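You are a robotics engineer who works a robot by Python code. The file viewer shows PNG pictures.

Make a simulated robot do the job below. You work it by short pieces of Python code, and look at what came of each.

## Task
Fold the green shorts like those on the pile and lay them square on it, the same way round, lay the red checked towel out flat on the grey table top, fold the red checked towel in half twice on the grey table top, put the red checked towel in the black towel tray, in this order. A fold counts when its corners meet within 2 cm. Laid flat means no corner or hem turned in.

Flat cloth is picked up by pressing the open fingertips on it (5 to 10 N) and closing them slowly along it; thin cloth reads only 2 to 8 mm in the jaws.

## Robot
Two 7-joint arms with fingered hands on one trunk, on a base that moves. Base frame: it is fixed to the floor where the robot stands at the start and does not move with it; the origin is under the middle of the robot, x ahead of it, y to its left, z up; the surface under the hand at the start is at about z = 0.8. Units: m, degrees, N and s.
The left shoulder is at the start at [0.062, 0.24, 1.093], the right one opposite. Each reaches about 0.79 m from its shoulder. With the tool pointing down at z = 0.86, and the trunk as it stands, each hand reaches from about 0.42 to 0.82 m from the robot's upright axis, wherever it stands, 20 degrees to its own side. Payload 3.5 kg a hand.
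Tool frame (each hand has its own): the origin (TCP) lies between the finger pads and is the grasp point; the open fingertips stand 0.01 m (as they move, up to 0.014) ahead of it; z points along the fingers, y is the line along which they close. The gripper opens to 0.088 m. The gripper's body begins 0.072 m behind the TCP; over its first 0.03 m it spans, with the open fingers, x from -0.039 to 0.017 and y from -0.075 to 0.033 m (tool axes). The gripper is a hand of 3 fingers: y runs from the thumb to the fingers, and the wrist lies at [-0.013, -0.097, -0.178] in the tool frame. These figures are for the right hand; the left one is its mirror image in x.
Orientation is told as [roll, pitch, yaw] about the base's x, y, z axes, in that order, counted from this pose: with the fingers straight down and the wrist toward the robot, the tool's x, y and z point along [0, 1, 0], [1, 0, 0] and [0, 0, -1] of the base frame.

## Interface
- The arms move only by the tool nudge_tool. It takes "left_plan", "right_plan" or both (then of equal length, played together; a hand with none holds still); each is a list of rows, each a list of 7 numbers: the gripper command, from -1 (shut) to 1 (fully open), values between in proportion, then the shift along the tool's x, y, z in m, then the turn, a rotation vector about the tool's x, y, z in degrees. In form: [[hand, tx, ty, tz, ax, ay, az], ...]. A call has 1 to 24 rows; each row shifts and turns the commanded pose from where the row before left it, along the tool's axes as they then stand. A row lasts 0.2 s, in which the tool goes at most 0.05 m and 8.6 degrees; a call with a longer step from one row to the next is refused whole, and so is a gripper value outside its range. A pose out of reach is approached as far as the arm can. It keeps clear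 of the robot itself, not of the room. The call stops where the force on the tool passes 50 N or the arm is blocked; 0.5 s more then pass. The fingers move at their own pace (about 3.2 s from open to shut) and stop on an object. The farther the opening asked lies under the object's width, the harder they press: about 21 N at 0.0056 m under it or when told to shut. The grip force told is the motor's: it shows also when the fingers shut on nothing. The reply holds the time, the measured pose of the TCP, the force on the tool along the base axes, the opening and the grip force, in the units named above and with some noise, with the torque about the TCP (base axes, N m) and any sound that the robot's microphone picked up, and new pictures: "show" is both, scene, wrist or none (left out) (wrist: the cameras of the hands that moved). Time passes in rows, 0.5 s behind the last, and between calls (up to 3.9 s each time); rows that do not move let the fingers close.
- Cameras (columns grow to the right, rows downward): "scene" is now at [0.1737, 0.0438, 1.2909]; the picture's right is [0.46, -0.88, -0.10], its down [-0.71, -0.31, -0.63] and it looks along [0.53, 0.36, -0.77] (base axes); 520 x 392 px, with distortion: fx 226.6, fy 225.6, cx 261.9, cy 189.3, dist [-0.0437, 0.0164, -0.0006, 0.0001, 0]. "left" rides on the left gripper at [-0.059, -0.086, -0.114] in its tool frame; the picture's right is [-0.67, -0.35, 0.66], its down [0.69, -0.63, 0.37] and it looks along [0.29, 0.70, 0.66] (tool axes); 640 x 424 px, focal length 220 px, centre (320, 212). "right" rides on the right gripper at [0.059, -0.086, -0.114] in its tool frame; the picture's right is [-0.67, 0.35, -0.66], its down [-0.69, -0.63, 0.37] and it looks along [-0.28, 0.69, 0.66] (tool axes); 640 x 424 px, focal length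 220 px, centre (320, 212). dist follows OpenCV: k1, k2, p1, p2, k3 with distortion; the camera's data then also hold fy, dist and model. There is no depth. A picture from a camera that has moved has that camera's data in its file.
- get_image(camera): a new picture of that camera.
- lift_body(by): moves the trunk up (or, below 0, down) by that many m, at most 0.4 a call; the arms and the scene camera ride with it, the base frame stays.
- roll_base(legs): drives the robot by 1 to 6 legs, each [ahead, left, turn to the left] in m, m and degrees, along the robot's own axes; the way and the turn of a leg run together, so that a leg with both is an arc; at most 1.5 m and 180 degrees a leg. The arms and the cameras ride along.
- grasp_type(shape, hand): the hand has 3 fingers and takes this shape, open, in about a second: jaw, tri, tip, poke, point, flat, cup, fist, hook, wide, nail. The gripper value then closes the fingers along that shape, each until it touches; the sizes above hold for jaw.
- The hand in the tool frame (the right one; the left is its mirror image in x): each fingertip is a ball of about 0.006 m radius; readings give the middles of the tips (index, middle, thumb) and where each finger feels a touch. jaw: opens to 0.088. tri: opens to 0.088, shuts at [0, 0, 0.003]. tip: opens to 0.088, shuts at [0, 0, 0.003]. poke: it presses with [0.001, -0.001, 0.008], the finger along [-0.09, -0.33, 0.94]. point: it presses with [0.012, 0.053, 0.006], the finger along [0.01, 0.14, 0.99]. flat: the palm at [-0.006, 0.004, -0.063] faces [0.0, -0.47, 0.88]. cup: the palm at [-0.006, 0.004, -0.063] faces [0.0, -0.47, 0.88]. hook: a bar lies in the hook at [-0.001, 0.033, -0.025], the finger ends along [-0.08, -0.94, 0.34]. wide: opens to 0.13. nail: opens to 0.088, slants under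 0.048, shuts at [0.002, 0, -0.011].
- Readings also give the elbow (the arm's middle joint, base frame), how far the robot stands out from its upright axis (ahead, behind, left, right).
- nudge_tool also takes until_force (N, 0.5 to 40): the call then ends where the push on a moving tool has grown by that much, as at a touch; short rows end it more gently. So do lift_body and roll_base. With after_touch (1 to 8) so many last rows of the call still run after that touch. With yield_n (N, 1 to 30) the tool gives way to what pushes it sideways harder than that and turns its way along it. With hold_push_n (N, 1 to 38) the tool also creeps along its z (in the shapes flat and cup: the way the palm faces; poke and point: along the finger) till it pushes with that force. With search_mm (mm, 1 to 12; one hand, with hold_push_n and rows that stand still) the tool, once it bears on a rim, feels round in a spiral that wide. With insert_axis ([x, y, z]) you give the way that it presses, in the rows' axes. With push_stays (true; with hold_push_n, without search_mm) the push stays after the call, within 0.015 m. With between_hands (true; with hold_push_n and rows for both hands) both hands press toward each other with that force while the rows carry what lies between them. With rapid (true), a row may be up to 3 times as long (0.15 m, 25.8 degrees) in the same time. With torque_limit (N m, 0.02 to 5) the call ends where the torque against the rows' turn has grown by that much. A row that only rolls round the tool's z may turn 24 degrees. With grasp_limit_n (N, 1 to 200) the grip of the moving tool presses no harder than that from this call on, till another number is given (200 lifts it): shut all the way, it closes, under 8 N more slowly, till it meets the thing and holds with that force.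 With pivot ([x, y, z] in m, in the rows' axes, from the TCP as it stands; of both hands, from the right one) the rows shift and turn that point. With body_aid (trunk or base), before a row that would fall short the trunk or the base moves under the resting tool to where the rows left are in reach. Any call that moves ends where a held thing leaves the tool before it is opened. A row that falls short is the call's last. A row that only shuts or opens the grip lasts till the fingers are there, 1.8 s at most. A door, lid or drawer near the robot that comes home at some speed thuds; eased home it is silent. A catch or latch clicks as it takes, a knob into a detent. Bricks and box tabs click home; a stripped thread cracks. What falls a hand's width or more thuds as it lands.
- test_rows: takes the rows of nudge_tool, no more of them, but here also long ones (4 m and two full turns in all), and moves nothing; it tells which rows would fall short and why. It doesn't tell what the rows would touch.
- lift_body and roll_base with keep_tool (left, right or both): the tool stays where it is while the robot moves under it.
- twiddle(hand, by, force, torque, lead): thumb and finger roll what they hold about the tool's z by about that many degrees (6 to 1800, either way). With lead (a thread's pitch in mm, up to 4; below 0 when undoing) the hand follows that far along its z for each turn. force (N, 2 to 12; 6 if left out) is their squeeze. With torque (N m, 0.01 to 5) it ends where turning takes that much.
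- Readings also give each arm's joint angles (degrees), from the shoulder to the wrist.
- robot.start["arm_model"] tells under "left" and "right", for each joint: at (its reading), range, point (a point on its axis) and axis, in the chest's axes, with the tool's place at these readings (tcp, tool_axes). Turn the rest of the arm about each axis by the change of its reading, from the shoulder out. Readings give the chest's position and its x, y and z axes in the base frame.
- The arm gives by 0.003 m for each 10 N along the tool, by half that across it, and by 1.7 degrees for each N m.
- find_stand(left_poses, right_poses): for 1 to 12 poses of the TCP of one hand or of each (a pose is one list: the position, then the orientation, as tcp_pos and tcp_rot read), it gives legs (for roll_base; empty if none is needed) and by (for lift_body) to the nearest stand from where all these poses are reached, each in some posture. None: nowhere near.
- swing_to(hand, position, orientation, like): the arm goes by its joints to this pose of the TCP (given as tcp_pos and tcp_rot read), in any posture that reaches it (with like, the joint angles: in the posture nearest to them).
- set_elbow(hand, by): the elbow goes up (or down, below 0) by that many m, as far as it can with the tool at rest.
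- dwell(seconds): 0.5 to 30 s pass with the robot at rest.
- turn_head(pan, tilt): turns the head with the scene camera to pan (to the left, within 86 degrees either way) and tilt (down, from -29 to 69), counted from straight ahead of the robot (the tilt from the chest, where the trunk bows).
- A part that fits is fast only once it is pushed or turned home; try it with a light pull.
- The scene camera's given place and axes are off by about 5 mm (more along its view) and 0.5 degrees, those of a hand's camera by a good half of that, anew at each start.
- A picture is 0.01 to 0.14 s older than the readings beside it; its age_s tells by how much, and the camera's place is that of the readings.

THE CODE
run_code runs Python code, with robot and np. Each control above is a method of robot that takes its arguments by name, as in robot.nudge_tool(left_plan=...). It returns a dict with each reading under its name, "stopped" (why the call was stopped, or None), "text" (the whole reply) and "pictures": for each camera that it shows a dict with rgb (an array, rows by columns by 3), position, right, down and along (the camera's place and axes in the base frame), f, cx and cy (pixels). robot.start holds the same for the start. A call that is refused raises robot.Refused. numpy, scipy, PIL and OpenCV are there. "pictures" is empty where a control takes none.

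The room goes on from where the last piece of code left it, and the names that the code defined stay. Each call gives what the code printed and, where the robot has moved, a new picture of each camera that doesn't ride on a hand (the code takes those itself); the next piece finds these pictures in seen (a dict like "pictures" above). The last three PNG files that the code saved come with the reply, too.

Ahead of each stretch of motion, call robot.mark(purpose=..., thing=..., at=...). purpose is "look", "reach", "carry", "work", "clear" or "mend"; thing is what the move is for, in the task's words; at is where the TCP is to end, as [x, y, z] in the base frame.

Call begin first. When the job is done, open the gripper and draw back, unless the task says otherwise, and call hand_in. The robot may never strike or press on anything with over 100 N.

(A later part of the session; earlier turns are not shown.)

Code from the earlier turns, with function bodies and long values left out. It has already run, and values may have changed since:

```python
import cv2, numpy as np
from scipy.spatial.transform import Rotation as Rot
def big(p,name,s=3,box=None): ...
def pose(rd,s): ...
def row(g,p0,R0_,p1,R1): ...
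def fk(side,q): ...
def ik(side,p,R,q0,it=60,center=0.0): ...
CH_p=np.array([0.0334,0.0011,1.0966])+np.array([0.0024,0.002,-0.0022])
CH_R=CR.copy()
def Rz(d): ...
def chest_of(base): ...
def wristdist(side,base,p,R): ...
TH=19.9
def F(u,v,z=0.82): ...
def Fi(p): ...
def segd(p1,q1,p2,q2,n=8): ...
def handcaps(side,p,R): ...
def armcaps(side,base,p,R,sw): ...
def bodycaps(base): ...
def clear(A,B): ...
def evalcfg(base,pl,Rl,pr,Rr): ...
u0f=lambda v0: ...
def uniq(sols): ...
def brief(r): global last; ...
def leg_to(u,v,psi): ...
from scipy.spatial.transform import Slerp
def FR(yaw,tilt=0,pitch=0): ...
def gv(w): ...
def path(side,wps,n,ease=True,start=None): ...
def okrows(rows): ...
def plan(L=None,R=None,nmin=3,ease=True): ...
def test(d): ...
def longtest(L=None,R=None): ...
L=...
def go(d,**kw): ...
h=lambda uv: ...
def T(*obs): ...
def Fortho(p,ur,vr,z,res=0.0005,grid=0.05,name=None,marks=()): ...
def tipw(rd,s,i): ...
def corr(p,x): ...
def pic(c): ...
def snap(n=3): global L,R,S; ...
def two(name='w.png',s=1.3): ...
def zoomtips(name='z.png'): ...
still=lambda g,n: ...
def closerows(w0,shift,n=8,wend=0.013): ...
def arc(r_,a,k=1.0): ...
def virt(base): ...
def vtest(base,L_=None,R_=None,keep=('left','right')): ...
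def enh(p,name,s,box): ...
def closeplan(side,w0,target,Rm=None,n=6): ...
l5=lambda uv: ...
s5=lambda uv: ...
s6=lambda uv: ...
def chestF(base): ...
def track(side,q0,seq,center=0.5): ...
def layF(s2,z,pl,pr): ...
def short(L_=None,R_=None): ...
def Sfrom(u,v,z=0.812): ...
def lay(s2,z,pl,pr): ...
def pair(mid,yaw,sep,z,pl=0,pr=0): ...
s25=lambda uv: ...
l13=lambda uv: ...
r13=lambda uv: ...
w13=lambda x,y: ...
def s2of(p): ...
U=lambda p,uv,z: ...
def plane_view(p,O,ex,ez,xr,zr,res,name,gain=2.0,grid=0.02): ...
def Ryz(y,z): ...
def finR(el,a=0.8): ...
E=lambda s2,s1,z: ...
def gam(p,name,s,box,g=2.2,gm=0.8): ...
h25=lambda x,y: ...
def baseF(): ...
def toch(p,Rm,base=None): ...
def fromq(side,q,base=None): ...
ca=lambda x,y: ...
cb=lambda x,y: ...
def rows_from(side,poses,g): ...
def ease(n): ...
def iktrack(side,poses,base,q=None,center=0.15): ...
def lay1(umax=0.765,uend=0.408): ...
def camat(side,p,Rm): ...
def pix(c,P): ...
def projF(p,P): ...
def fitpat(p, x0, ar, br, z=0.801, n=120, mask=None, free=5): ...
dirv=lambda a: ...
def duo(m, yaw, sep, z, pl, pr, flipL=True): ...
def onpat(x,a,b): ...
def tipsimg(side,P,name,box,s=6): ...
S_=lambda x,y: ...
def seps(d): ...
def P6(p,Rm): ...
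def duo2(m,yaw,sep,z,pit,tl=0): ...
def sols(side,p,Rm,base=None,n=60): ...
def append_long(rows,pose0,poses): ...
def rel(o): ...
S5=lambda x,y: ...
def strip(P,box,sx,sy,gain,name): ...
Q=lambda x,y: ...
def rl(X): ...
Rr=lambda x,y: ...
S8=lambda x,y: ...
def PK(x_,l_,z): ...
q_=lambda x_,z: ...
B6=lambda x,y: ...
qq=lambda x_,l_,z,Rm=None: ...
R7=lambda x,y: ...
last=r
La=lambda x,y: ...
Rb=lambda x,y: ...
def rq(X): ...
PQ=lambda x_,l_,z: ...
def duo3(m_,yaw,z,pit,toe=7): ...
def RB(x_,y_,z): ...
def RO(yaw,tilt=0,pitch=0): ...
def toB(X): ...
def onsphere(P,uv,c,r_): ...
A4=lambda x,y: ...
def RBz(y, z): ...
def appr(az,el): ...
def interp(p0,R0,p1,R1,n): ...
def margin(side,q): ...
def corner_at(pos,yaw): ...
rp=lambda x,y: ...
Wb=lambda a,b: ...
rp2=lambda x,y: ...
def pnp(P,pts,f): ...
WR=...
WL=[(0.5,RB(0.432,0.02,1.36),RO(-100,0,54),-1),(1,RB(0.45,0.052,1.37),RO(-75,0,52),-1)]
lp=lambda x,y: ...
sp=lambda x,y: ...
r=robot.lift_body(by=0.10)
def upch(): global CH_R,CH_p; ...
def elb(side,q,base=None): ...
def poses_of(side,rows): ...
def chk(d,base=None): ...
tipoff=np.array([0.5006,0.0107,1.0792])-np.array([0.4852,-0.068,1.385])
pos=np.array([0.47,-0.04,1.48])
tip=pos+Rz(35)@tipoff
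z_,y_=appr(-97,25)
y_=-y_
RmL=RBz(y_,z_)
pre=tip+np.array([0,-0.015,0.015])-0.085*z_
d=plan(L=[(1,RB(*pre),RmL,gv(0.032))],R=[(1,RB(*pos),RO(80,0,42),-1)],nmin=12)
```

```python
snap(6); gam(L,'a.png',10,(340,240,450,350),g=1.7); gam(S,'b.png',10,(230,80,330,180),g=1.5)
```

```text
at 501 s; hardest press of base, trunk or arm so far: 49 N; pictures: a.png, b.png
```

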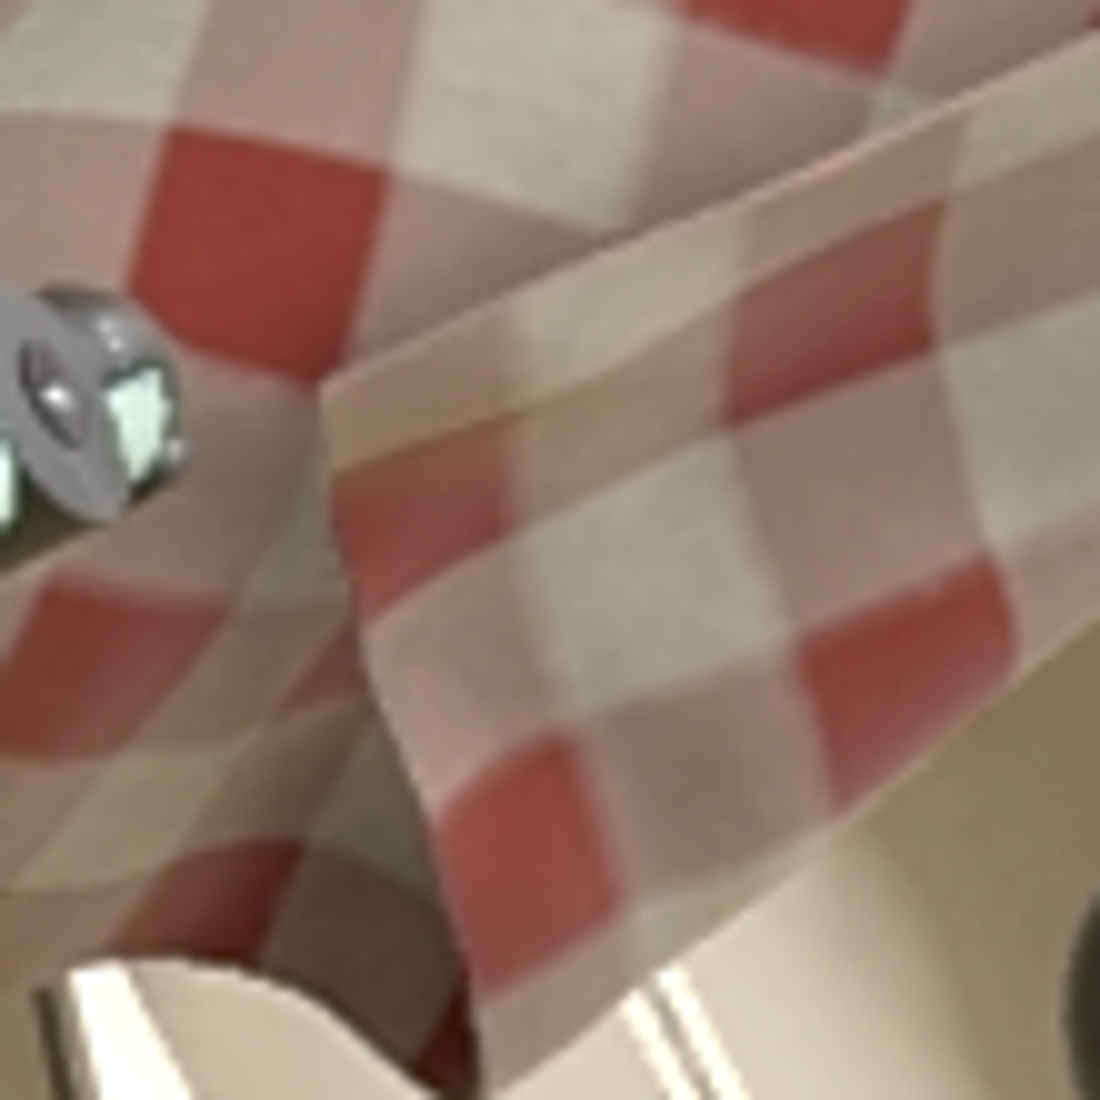

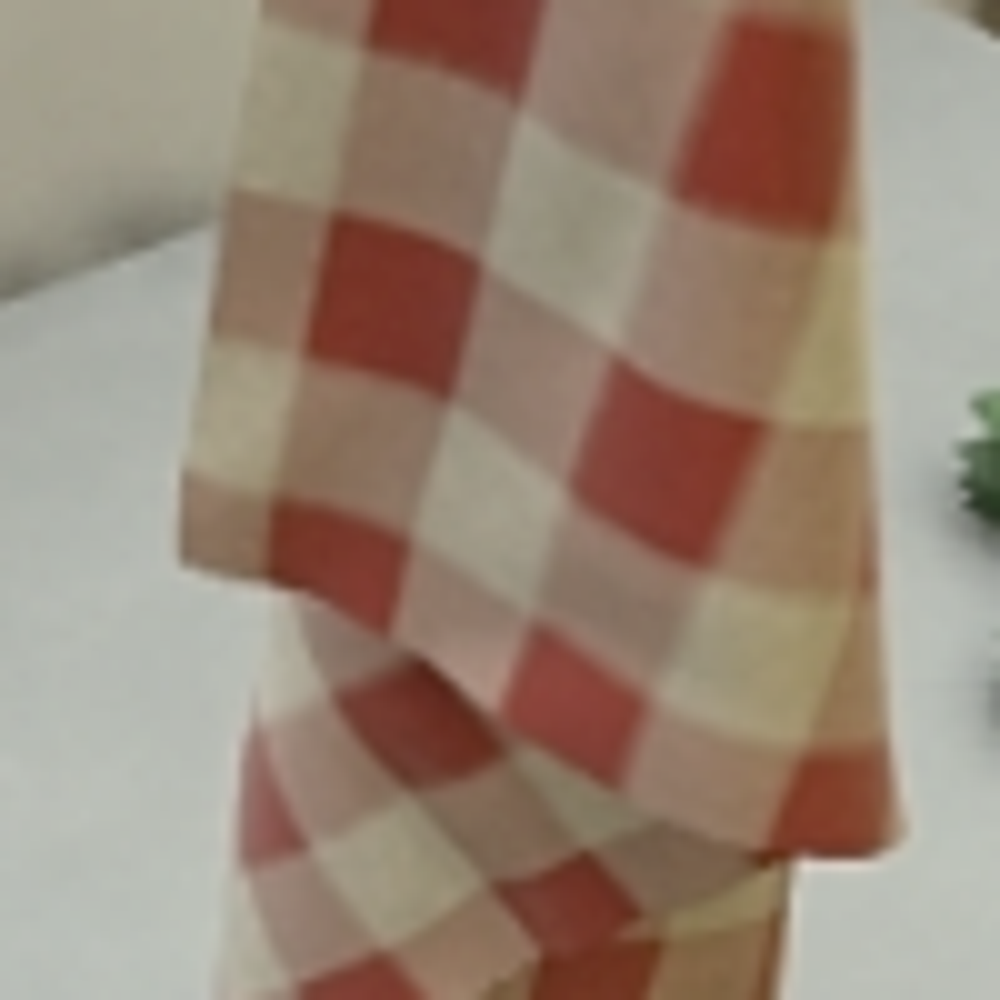

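```python
lp=lambda x,y:(340+x/10-0.5,240+y/10-0.5); sp=lambda x,y:(230+x/10-0.5,80+y/10-0.5)
Q={}
for nm,a,b in [('tip',(320,385),(180,565)),('9,6',(520,410),(275,497)),('9,6.78',(332,475),(270,582)),('8,6',(515,525),(412,540)),('9,5',(732,292),(303,355)),('8,5',(725,428),(450,400)),('8,6.78',(365,627),(392,640))]:
    X,e=T((L,lp(*a)),(S,sp(*b))); Q[nm]=toB(X); print(nm,toB(X),e)
o2=pnp(L,{(0,0):(168,125),(1,0):(390,168),(1,1):(335,385),(0,1):(120,340),(2,0):(620,228),(2,-1):(672,15)},lp)
for e,W,M in o2: print('behind',e,toB(Fi(W(0,0))),toB(Fi(W(1,1))),toB(Fi(W(2,0))),M[:,2])
print(toB(Fi(last['left_tcp_pos'])))
```

```text
tip [0.4383 0.0233 1.1742] [0.0005, 0.0005]
9,6 [0.4325 0.0069 1.1913] [0.0001, 0.0001]
9,6.78 [0.4351 0.008  1.1725] [0.0, 0.0]
8,6 [ 0.4278 -0.0149  1.1872] [0.0007, 0.0007]
9,5 [0.434  0.0024 1.2161] [0.0001, 0.0001]
8,5 [ 0.4277 -0.0199  1.2124] [0.0002, 0.0002]
8,6.78 [ 0.4254 -0.0123  1.1686] [0.0005, 0.0005]
behind 0.3470615915384454 [0.4769 0.0028 1.1762] [ 0.4501 -0.0193  1.1796] [ 0.4493 -0.0129  1.214 ] [ 0.64 -0.75  0.16]
behind 0.48586108199271677 [ 0.4811 -0.0081  1.1778] [ 0.4462 -0.0068  1.1779] [ 0.4464 -0.0035  1.2127] [-0.04 -0.99  0.09]
[0.4463 0.095  1.1552]
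at 501 s; hardest press of base, trunk or arm so far: 49 N; pictures: none, as the robot has not moved
```

```python
G=np.array([0.4335,0.0095,1.1903]); z_,y_=appr(-102,33); RmL=RBz(-y_,z_)
d=plan(L=[(0.55,RB(*(G-0.04*z_)),RmL,gv(0.028)),(1,RB(*G),RmL,gv(0.028))],nmin=8)
d['left_plan']+=still(-1,2); test(d); chk(d)
robot.mark(purpose='reach',thing='red checked towel',at=RB(*G).tolist())
go(d); print(last['left_elbow'],last['left_fingertips'])
snap(4); gam(S,'s.png',7,(180,70,330,200),g=1.5); tipsimg('left',L,'b.png',(260,160,440,340),s=6);
```

```text
10 rows: ['every row is in reach']
left ikerr 0.0 margin 25.0 min elbow z 0.945 end q [27, 28, -26, 119, 108, -12, 55] end elbow F [0.46 0.54 0.96]
L F [0.4119 0.1211 1.1892] rot [-122.9, -0.6, -33.1] f [6.7, 3.6, -4.4] w 0.0 gf 19.0 q [30.2, 33.0, -31.2, 119.9, 136.7, -4.0, 24.4]
R F [0.4055 0.0597 1.4813] rot [-0.6, -42.1, 58.8] f [1.5, -0.4, -2.3] w 0.0 gf 21.0 q [100.3, 43.6, -17.3, 72.5, 137.0, -88.0, 11.6]
base F [0.0815 0.4009] -41.4 chest [-0.0578, 0.4047, 1.2] head [-0.1, 44.0] t 504.9 stopped None
  >> left_mean force: [6.68, 3.58, -4.33]
  >> right_mean force: [1.51, -0.37, -2.39]
  >> left joints allow a turn about the tool's z of: [40.0, -110.0]
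  >> hardest press of base, trunk or arm so far: 49 N
  >> stops so far: 1
[0.263, 0.681, 0.975] [[-0.0042, 0.002, 0.0032], [0.0096, 0.0008, 0.0055], [0.0, -0.0078, 0.0035]]
at 505 s; hardest press of base, trunk or arm so far: 49 N; pictures: scene, s.png, b.png
```

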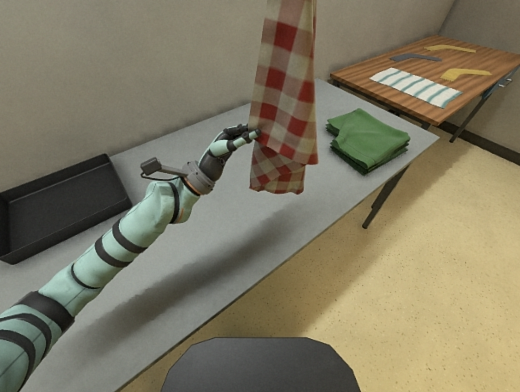

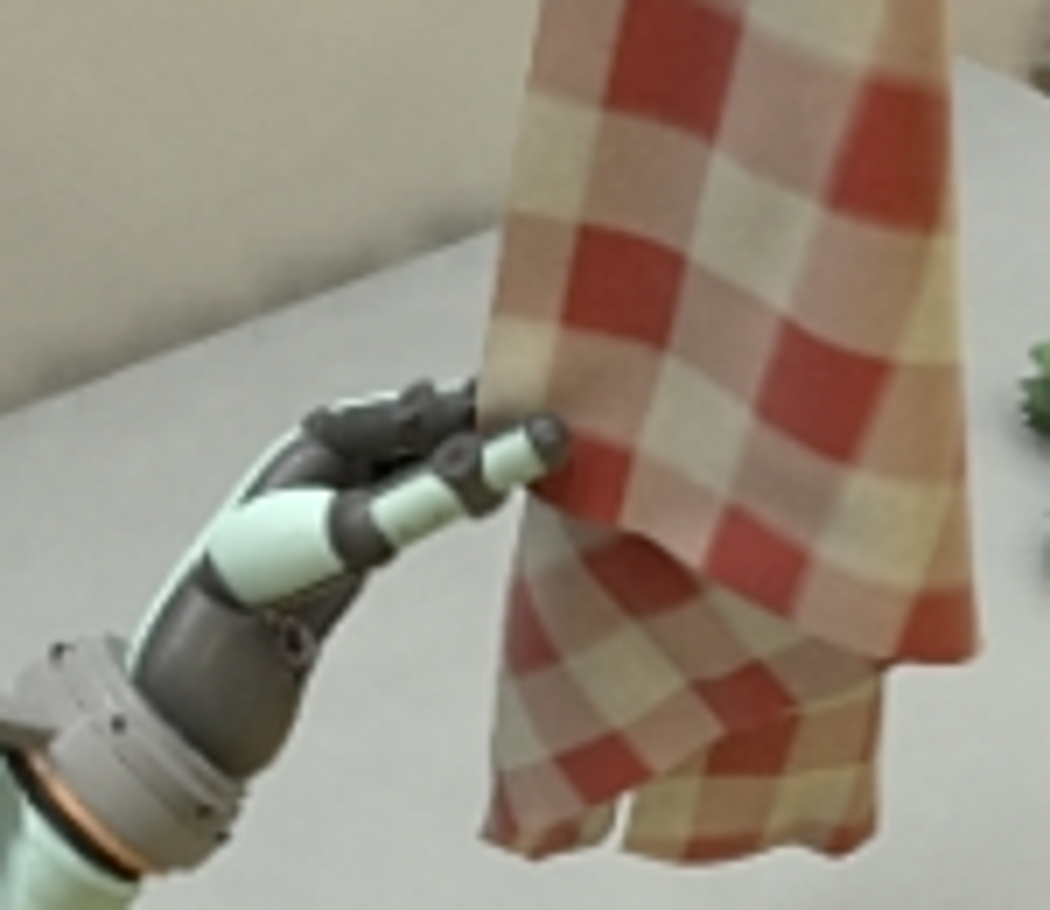

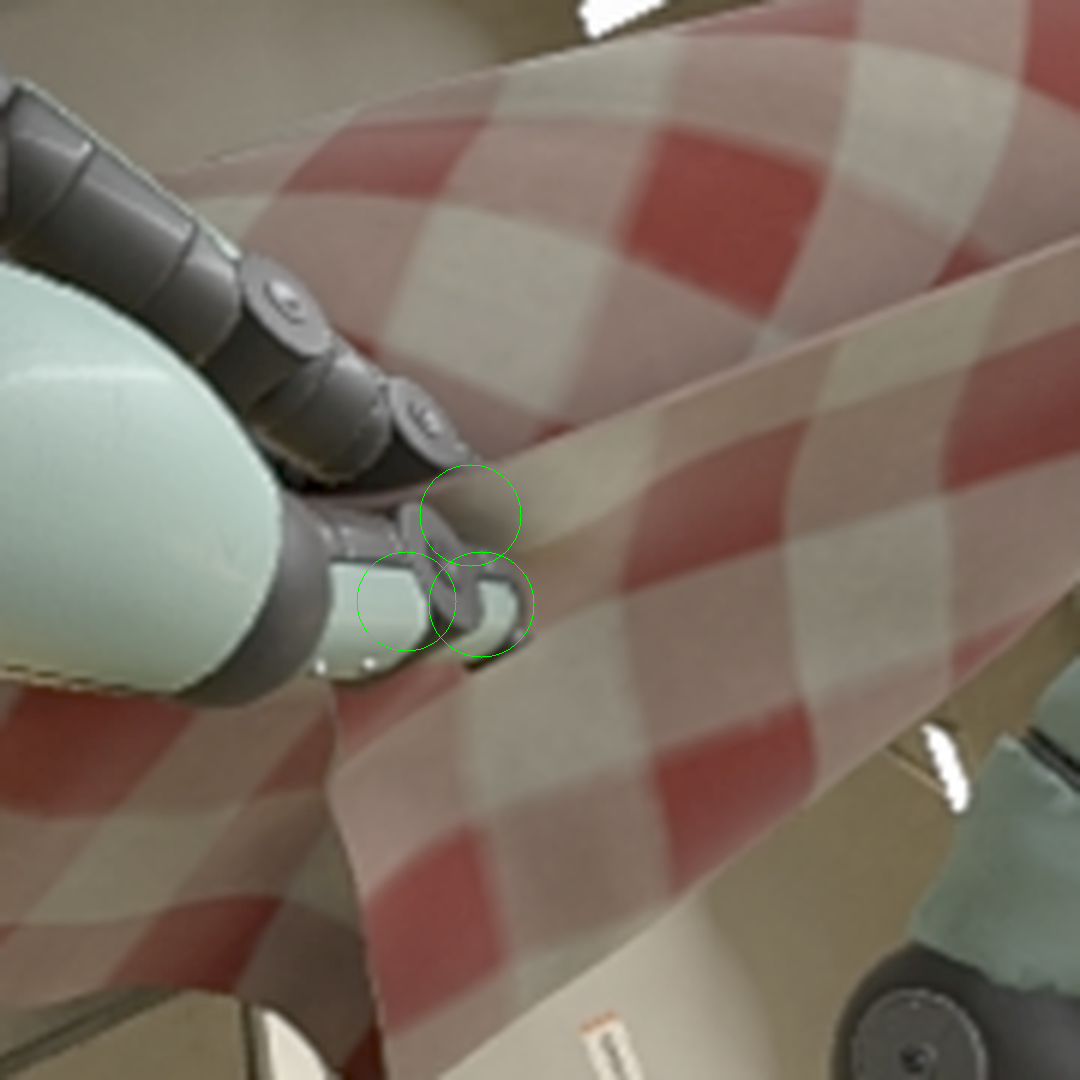

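```python
def ori(side,phi,toe,yaw=0,robotframe=False):
    s=-1 if side=='left' else 1; a,t=np.radians(phi),np.radians(toe)
    y=np.array([np.cos(a),0,np.sin(a)]); z=np.array([np.sin(a),0,-np.cos(a)])*np.cos(t)+np.array([0,s,0])*np.sin(t)
    B_=Rz(yaw+(baseF()[2] if robotframe else 0)); return Ryz(B_@y,B_@z)
pL,RL=pose(last,'left'); pR,RR=pose(last,'right')
EL,ER=ori('left',35,35,0,True),ori('right',35,35,0,True)
mid=lambda A,B,f=0.5: Slerp([0,1],Rot.from_matrix([A,B]))(f).as_matrix()
d=plan(L=[(0.5,RB(0.475,0.105,1.255),mid(RL,EL),-1),(1,RB(0.54,0.145,1.35),EL,-1)],R=[(0.5,RB(0.505,-0.10,1.43),mid(RR,ER),-1),(1,RB(0.54,-0.145,1.35),ER,-1)],nmin=16)
test(d); chk(d); print(seps(d))
B1=(0.08,0.08,0)
for s,sg in (('left',1),('right',-1)):
    W=[(F(u,0.08+sg*0.145,z),ori(s,ph,toe)) for u,z,ph,toe in [(0.62,1.35,35,35),(0.75,1.32,42,32),(0.85,1.295,50,28),(0.81,1.26,48,30),(0.70,1.175,45,32),(0.58,1.05,45,32),(0.47,0.92,45,32),(0.40,0.84,48,32),(0.38,0.828,50,32)]]
    q=iktrack(s,poses_of(s,d[s+'_plan']),baseF())[-1][0]
    for t in iktrack(s,W,B1,q=q): print(s,t,elb(s,t[0],B1).round(2))
    globals()['W'+s[0].upper()]=W
print(vtest(B1,WL,WR,keep=()))
```

```text
16 rows: ['every row is in reach']
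left ikerr 0.088 margin 1.0 min elbow z 0.988 end q [169, 69, -146, 113, 163, 10, 1] end elbow F [0.44 0.61 1.48]
right ikerr 0.0 margin 30.0 min elbow z 1.211 end q [73, 61, -19, 111, 81, -77, 83] end elbow F [ 0.   -0.12  1.21]
[0.2946 0.2903 0.286  0.2821 0.2788 0.2761 0.2737 0.2712 0.269  0.2682 0.2691 0.2716 0.2755 0.2802 0.2852 0.29  ]
left (array([ 169.,   69., -146.,  113.,  163.,   10.,    2.]), np.float64(0.0874), np.float64(0.4)) [0.21 0.47 1.48]
left (array([ 140.,   59., -137.,   87.,  140.,   14.,   15.]), np.float64(0.0), np.float64(0.488)) [0.32 0.44 1.43]
left (array([ 116.,   49., -116.,   58.,  128.,   11.,   13.]), np.float64(0.0001), np.float64(0.563)) [0.4  0.41 1.34]
left (array([ 120.,   55., -123.,   75.,  136.,   21.,    2.]), np.float64(0.0003), np.float64(0.521)) [0.38 0.43 1.36]
left (array([ 118.,   68., -125.,  108.,  141.,   42.,  -22.]), np.float64(0.0002), np.float64(0.408)) [0.34 0.49 1.35]
left (array([  93.,   73., -118.,  130.,  122.,   70.,  -44.]), np.float64(0.0001), np.float64(0.309)) [0.34 0.54 1.27]
left (array([  58.,   66., -111.,  130.,   92.,   87.,  -59.]), np.float64(0.0001), np.float64(0.301)) [0.31 0.55 1.13]
left (array([  34.,   59., -105.,  119.,   72.,   90.,  -61.]), np.float64(0.0), np.float64(0.348)) [0.25 0.55 1.05]
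left (array([ 25.,  58., -98., 116.,  66.,  87., -60.]), np.float64(0.0), np.float64(0.36)) [0.21 0.55 1.03]
right (array([ 72.,  58., -16., 111.,  81., -80.,  83.]), np.float64(0.0), np.float64(0.401)) [ 0.37 -0.35  1.2 ]
right (array([ 73.,  44., -18.,  86.,  65., -61.,  56.]), np.float64(0.0), np.float64(0.489)) [ 0.41 -0.3   1.17]
right (array([ 80.,  34., -22.,  57.,  60., -36.,  28.]), np.float64(0.0), np.float64(0.564)) [ 0.43 -0.24  1.19]
right (array([ 70.,  37., -21.,  74.,  55., -41.,  40.]), np.float64(0.0), np.float64(0.522)) [ 0.41 -0.27  1.14]
right (array([ 46.,  40., -15., 107.,  46., -51.,  58.]), np.float64(0.0), np.float64(0.408)) [ 0.34 -0.32  1.05]
right (array([ 15.,  36., -15., 128.,  26., -43.,  58.]), np.float64(0.0), np.float64(0.31)) [ 0.2  -0.33  0.96]
right (array([-14.,  30., -20., 129.,   4., -14.,  46.]), np.float64(0.0), np.float64(0.301)) [ 0.05 -0.3   0.94]
right (array([-28.,  24., -22., 117., -10.,  14.,  33.]), np.float64(0.0), np.float64(0.349)) [-0.03 -0.27  0.95]
right (array([-30.,  23., -22., 114., -12.,  22.,  28.]), np.float64(0.0), np.float64(0.361)) [-0.04 -0.26  0.96]
['every row is in reach;']
at 508 s; hardest press of base, trunk or arm so far: 49 N; pictures: scene
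```

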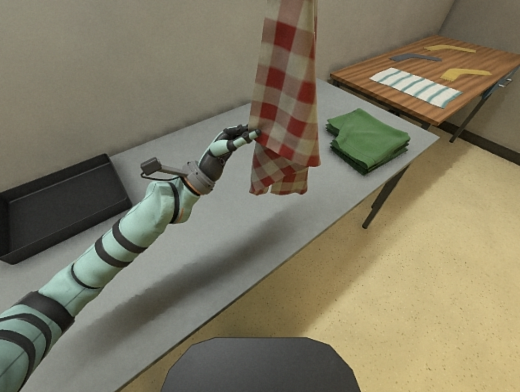

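```python
qL=np.array(last['left_joint angles']); pE=RB(0.54,0.145,1.35)
qE,e=ik('left',*toch(pE,EL),np.array([73,61,-19,111,81,-77,83.]),center=0.05); print(qE.round(0),e)
n=20; s=np.arange(n+1)/n; s=0.55*s+0.45*(0.5-0.5*np.cos(np.pi*s))
PL=[]
e0=pL-fromq('left',qL)[0]; R0c=RL@fromq('left',qL)[1].T
for a in s:
    p_,R_=fromq('left',qL+(qE-qL)*a); PL.append((p_+e0*(1-a),mid(R0c,np.eye(3),a)@R_))
print(np.array([toB(Fi(p)) for p,_ in PL])[::2])
PR=[]
for a,(p_,_) in zip(s,PL):
    pr=pR+(RB(0.54,-0.145,1.35)-pR)*a; PR.append((pr,mid(RR,ER,a)))
print(np.array([np.linalg.norm(a[0]-b[0]) for a,b in zip(PL,PR)]).round(3))
d={'left_plan':[row(-1,*PL[i],*PL[i+1]) for i in range(n)],'right_plan':[row(-1,*PR[i],*PR[i+1]) for i in range(n)]}
print([okrows(v) for v in d.values()]); test(d); chk(d)
```

```text
[ 73.  62. -18. 111.  81. -76.  83.] 3.891715906870883e-06
[[0.4329 0.0086 1.1892]
 [0.4272 0.0056 1.1997]
 [0.4216 0.0022 1.2094]
 [0.4195 0.     1.2161]
 [0.4251 0.0021 1.2203]
 [0.4407 0.0116 1.2259]
 [0.4648 0.0301 1.2379]
 [0.4917 0.0566 1.2595]
 [0.5152 0.0878 1.289 ]
 [0.5313 0.1187 1.3212]
 [0.54   0.145  1.35  ]]
[0.299 0.291 0.282 0.273 0.265 0.258 0.251 0.244 0.238 0.232 0.226 0.221 0.217 0.215 0.217 0.222 0.232 0.245 0.26  0.275 0.29 ]
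[np.True_, np.True_]
20 rows: ['every row is in reach']
left ikerr 0.0 margin 25.0 min elbow z 0.977 end q [79, 71, -31, 112, 81, -64, 85] end elbow F [0.58 0.58 1.25]
right ikerr 0.0 margin 30.0 min elbow z 1.207 end q [73, 60, -17, 111, 81, -78, 83] end elbow F [ 0.   -0.12  1.21]
at 508 s; hardest press of base, trunk or arm so far: 49 N; pictures: scene
```

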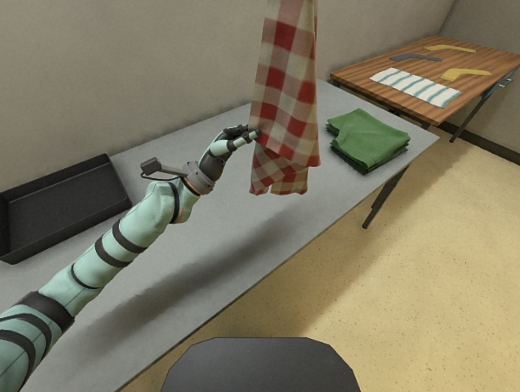

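```python
PL2=[(p+(RB(0,0.075,0)-RB(0,0,0))*np.sin(np.pi*a)+np.array([0,0,0.012])*np.sin(np.pi*a),R_) for a,(p,R_) in zip(s,PL)]
print(np.array([np.linalg.norm(a[0]-b[0]) for a,b in zip(PL2,PR)]).round(3))
d={'left_plan':[row(-1,*PL2[i],*PL2[i+1]) for i in range(n)],'right_plan':[row(-1,*PR[i],*PR[i+1]) for i in range(n)]}
print([okrows(v) for v in d.values()]); test(d); chk(d)
tr=iktrack('left',poses_of('left',d['left_plan']),baseF(),center=0.05)
if max(t[1] for t in tr)<1e-3 and tr[-1][0][5]<-40 and seps(d).max()<0.2985 and all(okrows(v) for v in d.values()):
    robot.mark(purpose='work',thing='red checked towel',at=pE.tolist())
    go(d); print(last['left_elbow'],last['right_elbow'])
    snap(4); big(S,'s.png',2.4); two('w.png',1.3)
```

```text
[0.299 0.291 0.283 0.276 0.27  0.266 0.263 0.262 0.261 0.261 0.261 0.26  0.259 0.259 0.259 0.26  0.263 0.268 0.275 0.282 0.29 ]
[np.True_, np.True_]
20 rows: ['every row is in reach']
left ikerr 0.0 margin 25.0 min elbow z 0.978 end q [74, 64, -21, 111, 81, -73, 84] end elbow F [0.58 0.55 1.22]
right ikerr 0.0 margin 30.0 min elbow z 1.207 end q [73, 60, -17, 111, 81, -78, 83] end elbow F [ 0.   -0.12  1.21]
L F [0.5835 0.1508 1.3503] rot [-34.8, -34.9, -21.8] f [1.9, 2.4, -3.5] w 0.0 gf 20.6 q [88.8, 78.2, -45.6, 112.1, 80.9, -54.7, 87.2]
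R F [ 0.3908 -0.0646  1.3497] rot [34.8, -34.9, -21.4] f [0.9, 0.1, -2.0] w 0.0 gf 21.1 q [76.9, 68.5, -26.7, 111.9, 81.7, -68.5, 84.7]
base F [0.0815 0.4009] -41.4 chest [-0.0578, 0.4048, 1.2] head [-0.1, 44.0] t 512.8 stopped None
  >> left joints allow a turn about the tool's z of: [20.0, -110.0]
  >> right joints allow a turn about the tool's z of: [70.0, -130.0]
  >> hardest press of base, trunk or arm so far: 49 N
  >> stops so far: 1
[0.329, 0.759, 1.291] [0.015, -0.117, 1.241]
at 513 s; hardest press of base, trunk or arm so far: 49 N; pictures: scene, s.png, w.png
```

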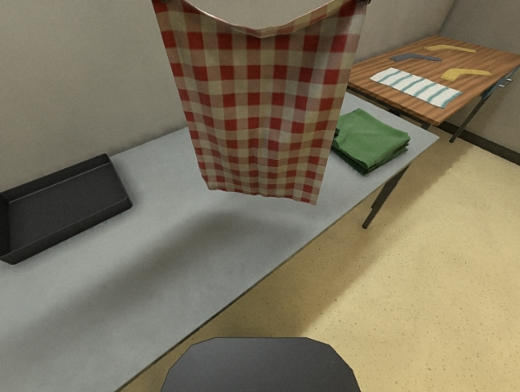

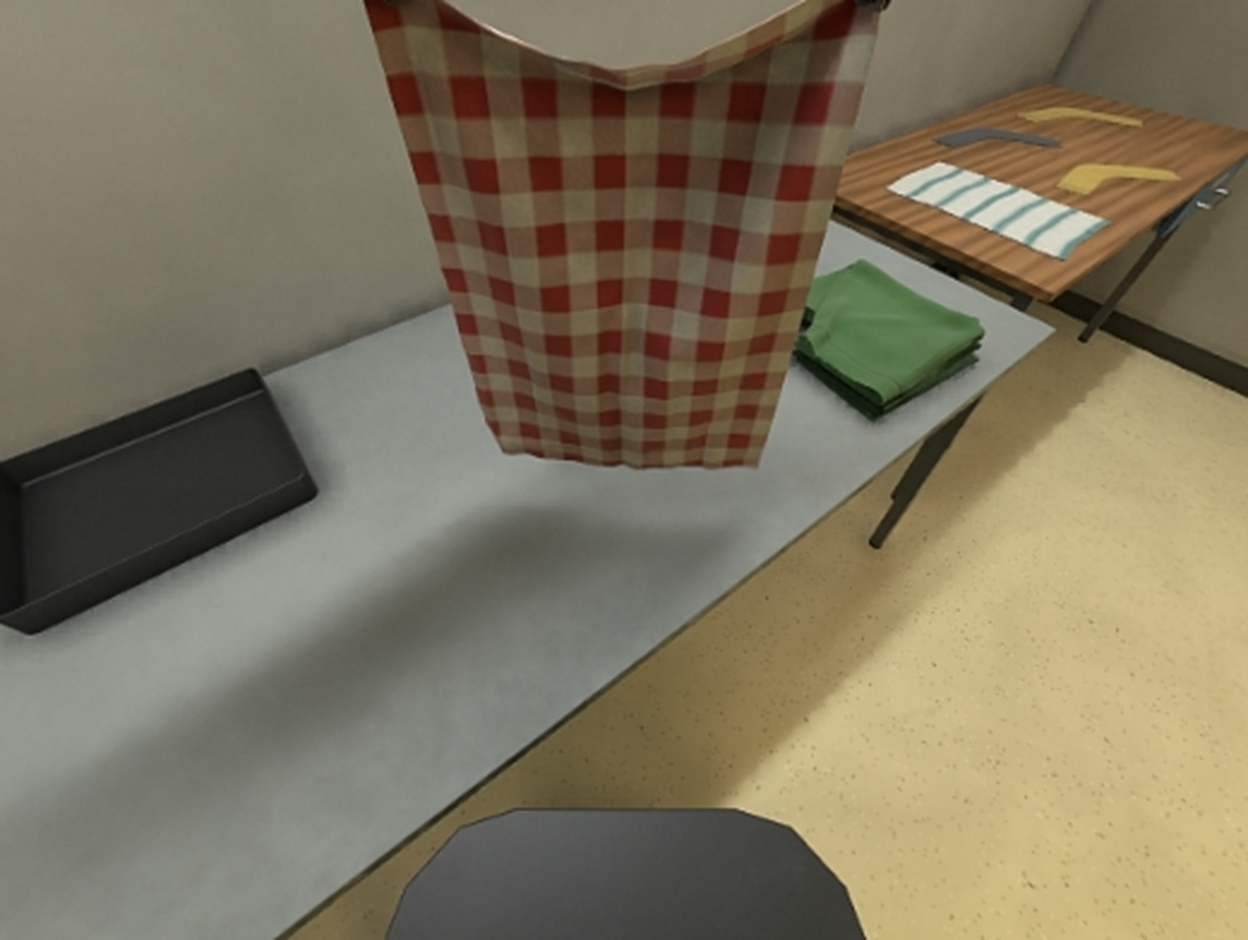

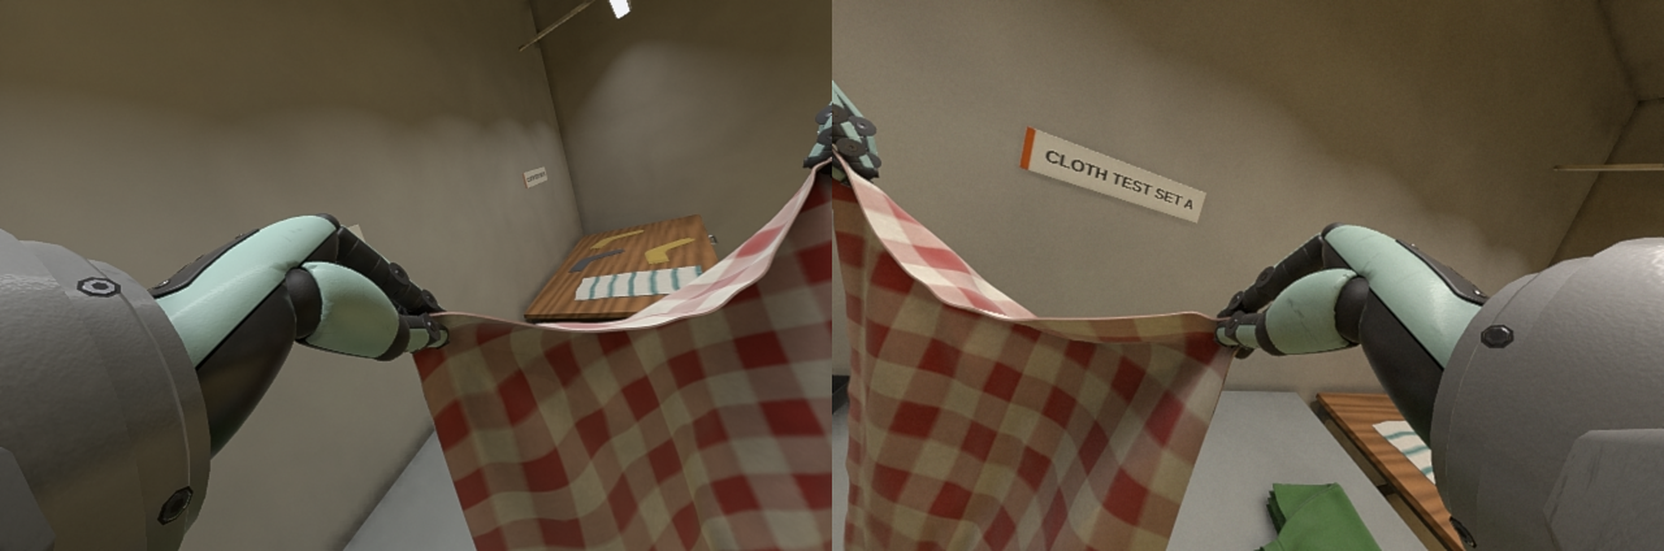

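```python
robot.mark(purpose='carry',thing='red checked towel',at=F(0.62,0.225,1.35).tolist())
r=robot.roll_base(legs=[leg_to(0.08,0.08,0)]); brief(r); upch()
snap(4); big(S,'s.png',2.4)
print([l for l in last['text'].split('\n') if l.startswith(('trunk','stands'))])
```

```text
L F [0.6214 0.2173 1.35  ] rot [-34.7, -34.9, 19.0] f [1.4, 1.5, -0.6] w 0.0 gf 21.0 q [88.8, 78.2, -45.6, 112.2, 80.9, -54.7, 87.1]
R F [ 0.6163 -0.0716  1.3496] rot [34.9, -34.9, 19.4] f [0.5, 0.1, -2.9] w 0.0 gf 21.3 q [76.9, 68.5, -26.7, 111.9, 81.7, -68.5, 84.8]
base F [0.0804 0.08  ] -0.8 chest [0.0482, 0.102, 1.1999] head [-0.1, 44.0] t 516.0 stopped None
  >> hardest press of base, trunk or arm so far: 49 N
  >> stops so far: 1
['trunk travel left (down, up): [-0.276, 0.179]', 'stands out: [0.56, 0.26, 0.54, 0.54]']
at 516 s; hardest press of base, trunk or arm so far: 49 N; pictures: scene, s.png
```

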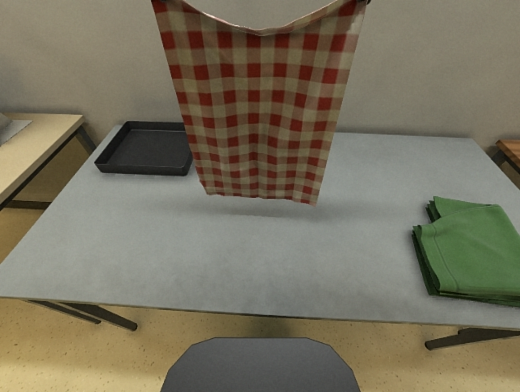

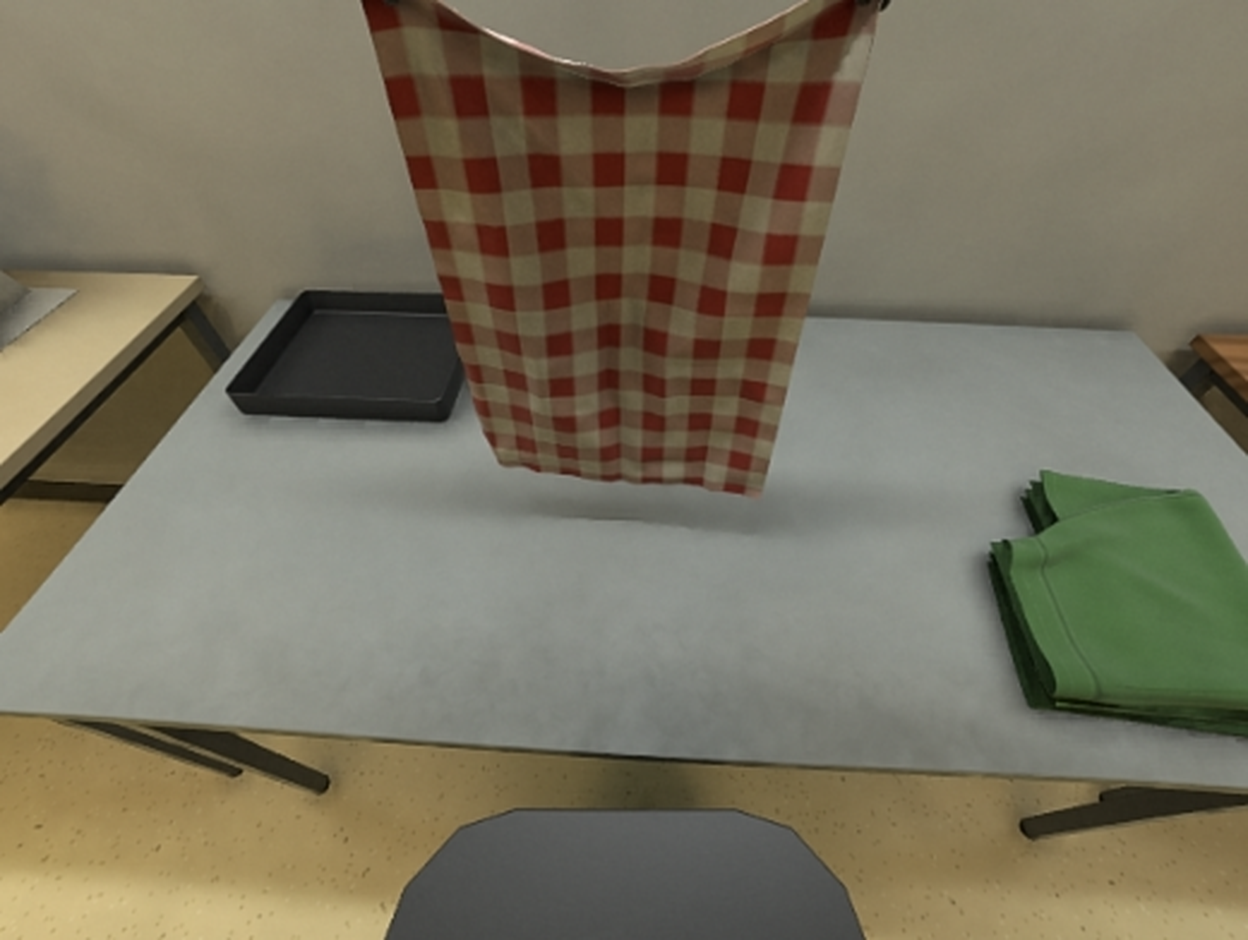

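```python
vc=0.065; hs=0.151
d=plan(L=[(1,F(0.853,vc+hs,1.298),ori('left',48,30),-1)],R=[(1,F(0.853,vc-hs,1.298),ori('right',48,30),-1)],nmin=11); test(d); chk(d)
robot.mark(purpose='carry',thing='red checked towel',at=F(0.38,vc+hs,0.832).tolist())
go(d)
snap(4); big(S,'s.png',4,(160,0,380,220)); two('w.png',1.3)
```

```text
11 rows: ['every row is in reach']
left ikerr 0.0 margin 34.0 min elbow z 1.243 end q [91, 46, -55, 55, 74, -21, 39] end elbow F [0.42 0.42 1.25]
right ikerr 0.0 margin 35.0 min elbow z 1.203 end q [85, 39, -34, 51, 77, -30, 21] end elbow F [ 0.42 -0.25  1.21]
L F [0.8529 0.2159 1.298 ] rot [-29.8, -48.1, 19.9] f [-1.2, 4.4, 0.3] w 0.0 gf 20.6 q [91.1, 46.7, -56.2, 56.7, 70.2, -21.3, 43.7]
R F [ 0.8537 -0.0849  1.2988] rot [29.6, -47.9, 20.2] f [0.9, -1.1, -2.5] w 0.0 gf 21.1 q [84.8, 39.9, -34.0, 52.3, 76.5, -31.2, 23.0]
base F [0.0804 0.0801] -0.8 chest [0.0493, 0.103, 1.1993] head [-0.1, 44.0] t 522.2 stopped None
  >> left joints allow a turn about the tool's z of: [0.0, 0.0]
  >> right joints allow a turn about the tool's z of: [0.0, 0.0]
  >> hardest press of base, trunk or arm so far: 49 N
  >> stops so far: 1
at 522 s; hardest press of base, trunk or arm so far: 49 N; pictures: scene, s.png, w.png
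```

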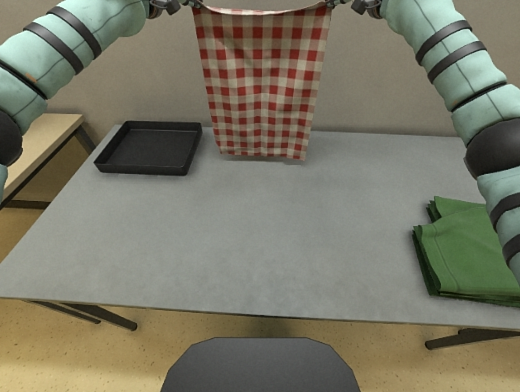

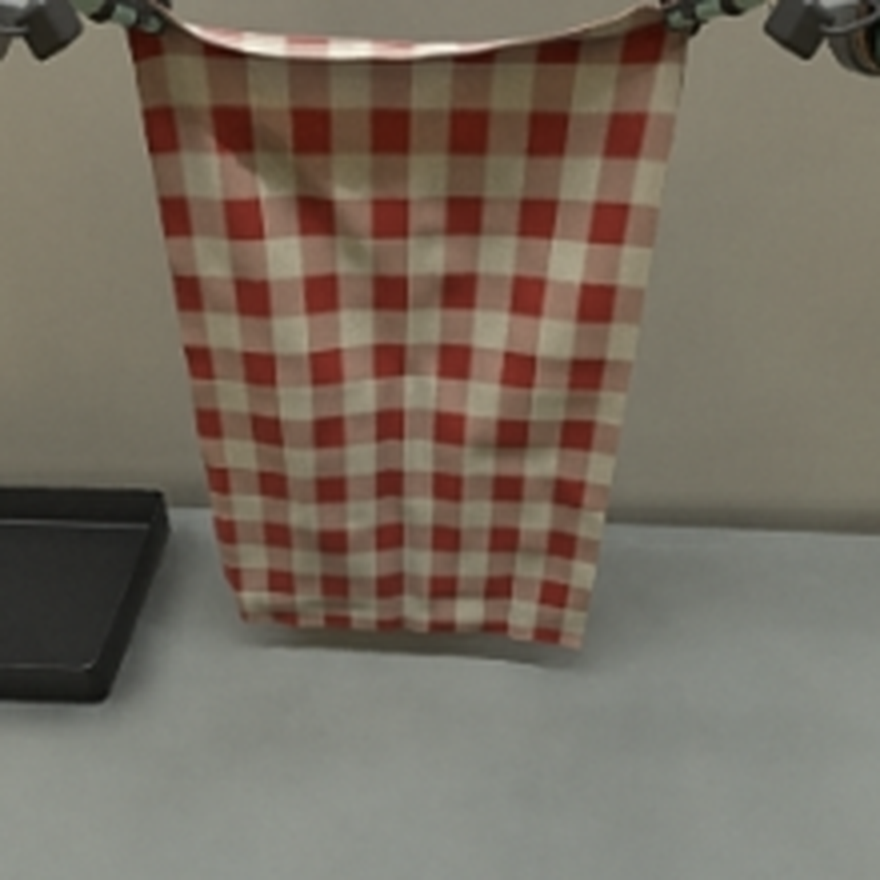

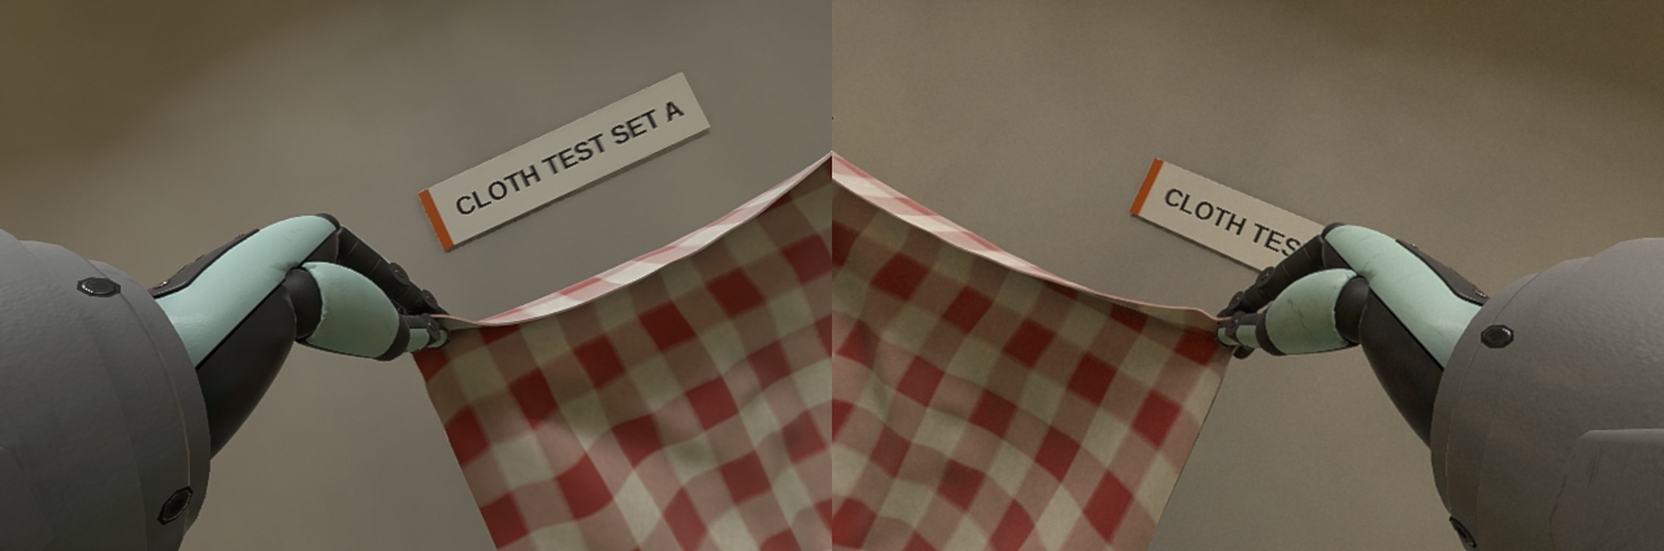

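```python
pts=[(0.09,0.836,1.264,47,30),(0.19,0.79,1.226,46,31),(0.37,0.69,1.14,45,32),(0.57,0.58,1.03,44,32),(0.77,0.47,0.912,43,32),(0.91,0.405,0.847,42,32),(1,0.376,0.832,42,32)]
W={s:[(f,F(u,vc+sg*(hs+0.0015*min(1,2*f)),z),ori(s,ph,toe),-1) for f,u,z,ph,toe in pts] for s,sg in (('left',1),('right',-1))}
d=plan(L=W['left'],R=W['right'],nmin=24); test(d); chk(d)
for s in ('left','right'):
    tr=iktrack(s,poses_of(s,d[s+'_plan']),baseF(),center=0.05); print(np.array([elb(s,t[0]) for t in tr])[::3].round(2).tolist())
```

```text
24 rows: ['every row is in reach']
left ikerr 0.0 margin 14.0 min elbow z 0.949 end q [-33, 22, -21, 120, -36, 10, 61] end elbow F [-0.05  0.41  0.96]
right ikerr 0.0 margin 16.0 min elbow z 0.949 end q [-30, 29, -21, 120, -8, 10, 39] end elbow F [-0.04 -0.29  0.97]
[[0.42, 0.43, 1.24], [0.41, 0.45, 1.21], [0.38, 0.49, 1.15], [0.32, 0.52, 1.07], [0.23, 0.52, 1.0], [0.11, 0.5, 0.96], [0.02, 0.46, 0.95], [-0.04, 0.42, 0.96]]
[[0.42, -0.26, 1.21], [0.41, -0.29, 1.17], [0.37, -0.33, 1.11], [0.3, -0.35, 1.04], [0.21, -0.36, 0.98], [0.09, -0.34, 0.95], [0.01, -0.31, 0.95], [-0.03, -0.3, 0.97]]
at 524 s; hardest press of base, trunk or arm so far: 49 N; pictures: scene
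```

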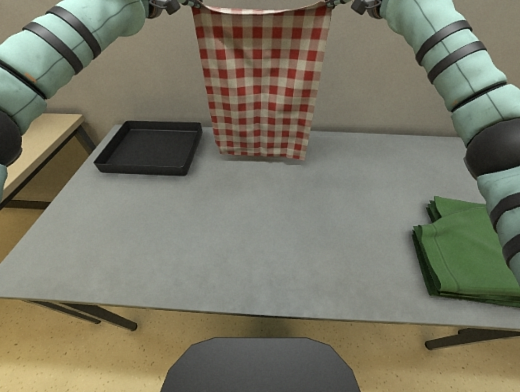

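```python
robot.mark(purpose='work',thing='red checked towel',at=F(0.376,vc+hs,0.832).tolist())
go(d); print(last['left_elbow'],last['right_elbow'])
snap(4); big(S,'s.png',4,(110,130,410,360)); two('w.png',1.3)
```

```text
L F [0.3757 0.2182 0.8322] rot [-32.3, -42.0, 19.8] f [-2.4, 2.0, 0.0] w 0.0 gf 21.3 q [-32.6, 21.5, -20.6, 120.5, -38.9, 9.8, 63.8]
R F [ 0.3765 -0.0847  0.8301] rot [32.5, -42.0, 19.8] f [1.5, 0.7, -1.0] w 0.0 gf 20.9 q [-29.8, 29.6, -21.8, 119.3, -5.1, 10.5, 36.2]
base F [0.0804 0.0801] -0.8 chest [0.0441, 0.101, 1.2003] head [-0.1, 44.0] t 530.1 stopped None
  >> left joints allow a turn about the tool's z of: [200.0, -60.0]
  >> right joints allow a turn about the tool's z of: [50.0, -200.0]
  >> hardest press of base, trunk or arm so far: 49 N
  >> stops so far: 1
[-0.188, 0.371, 0.9621] [0.059, -0.287, 0.971]
at 530 s; hardest press of base, trunk or arm so far: 49 N; pictures: scene, s.png, w.png
```

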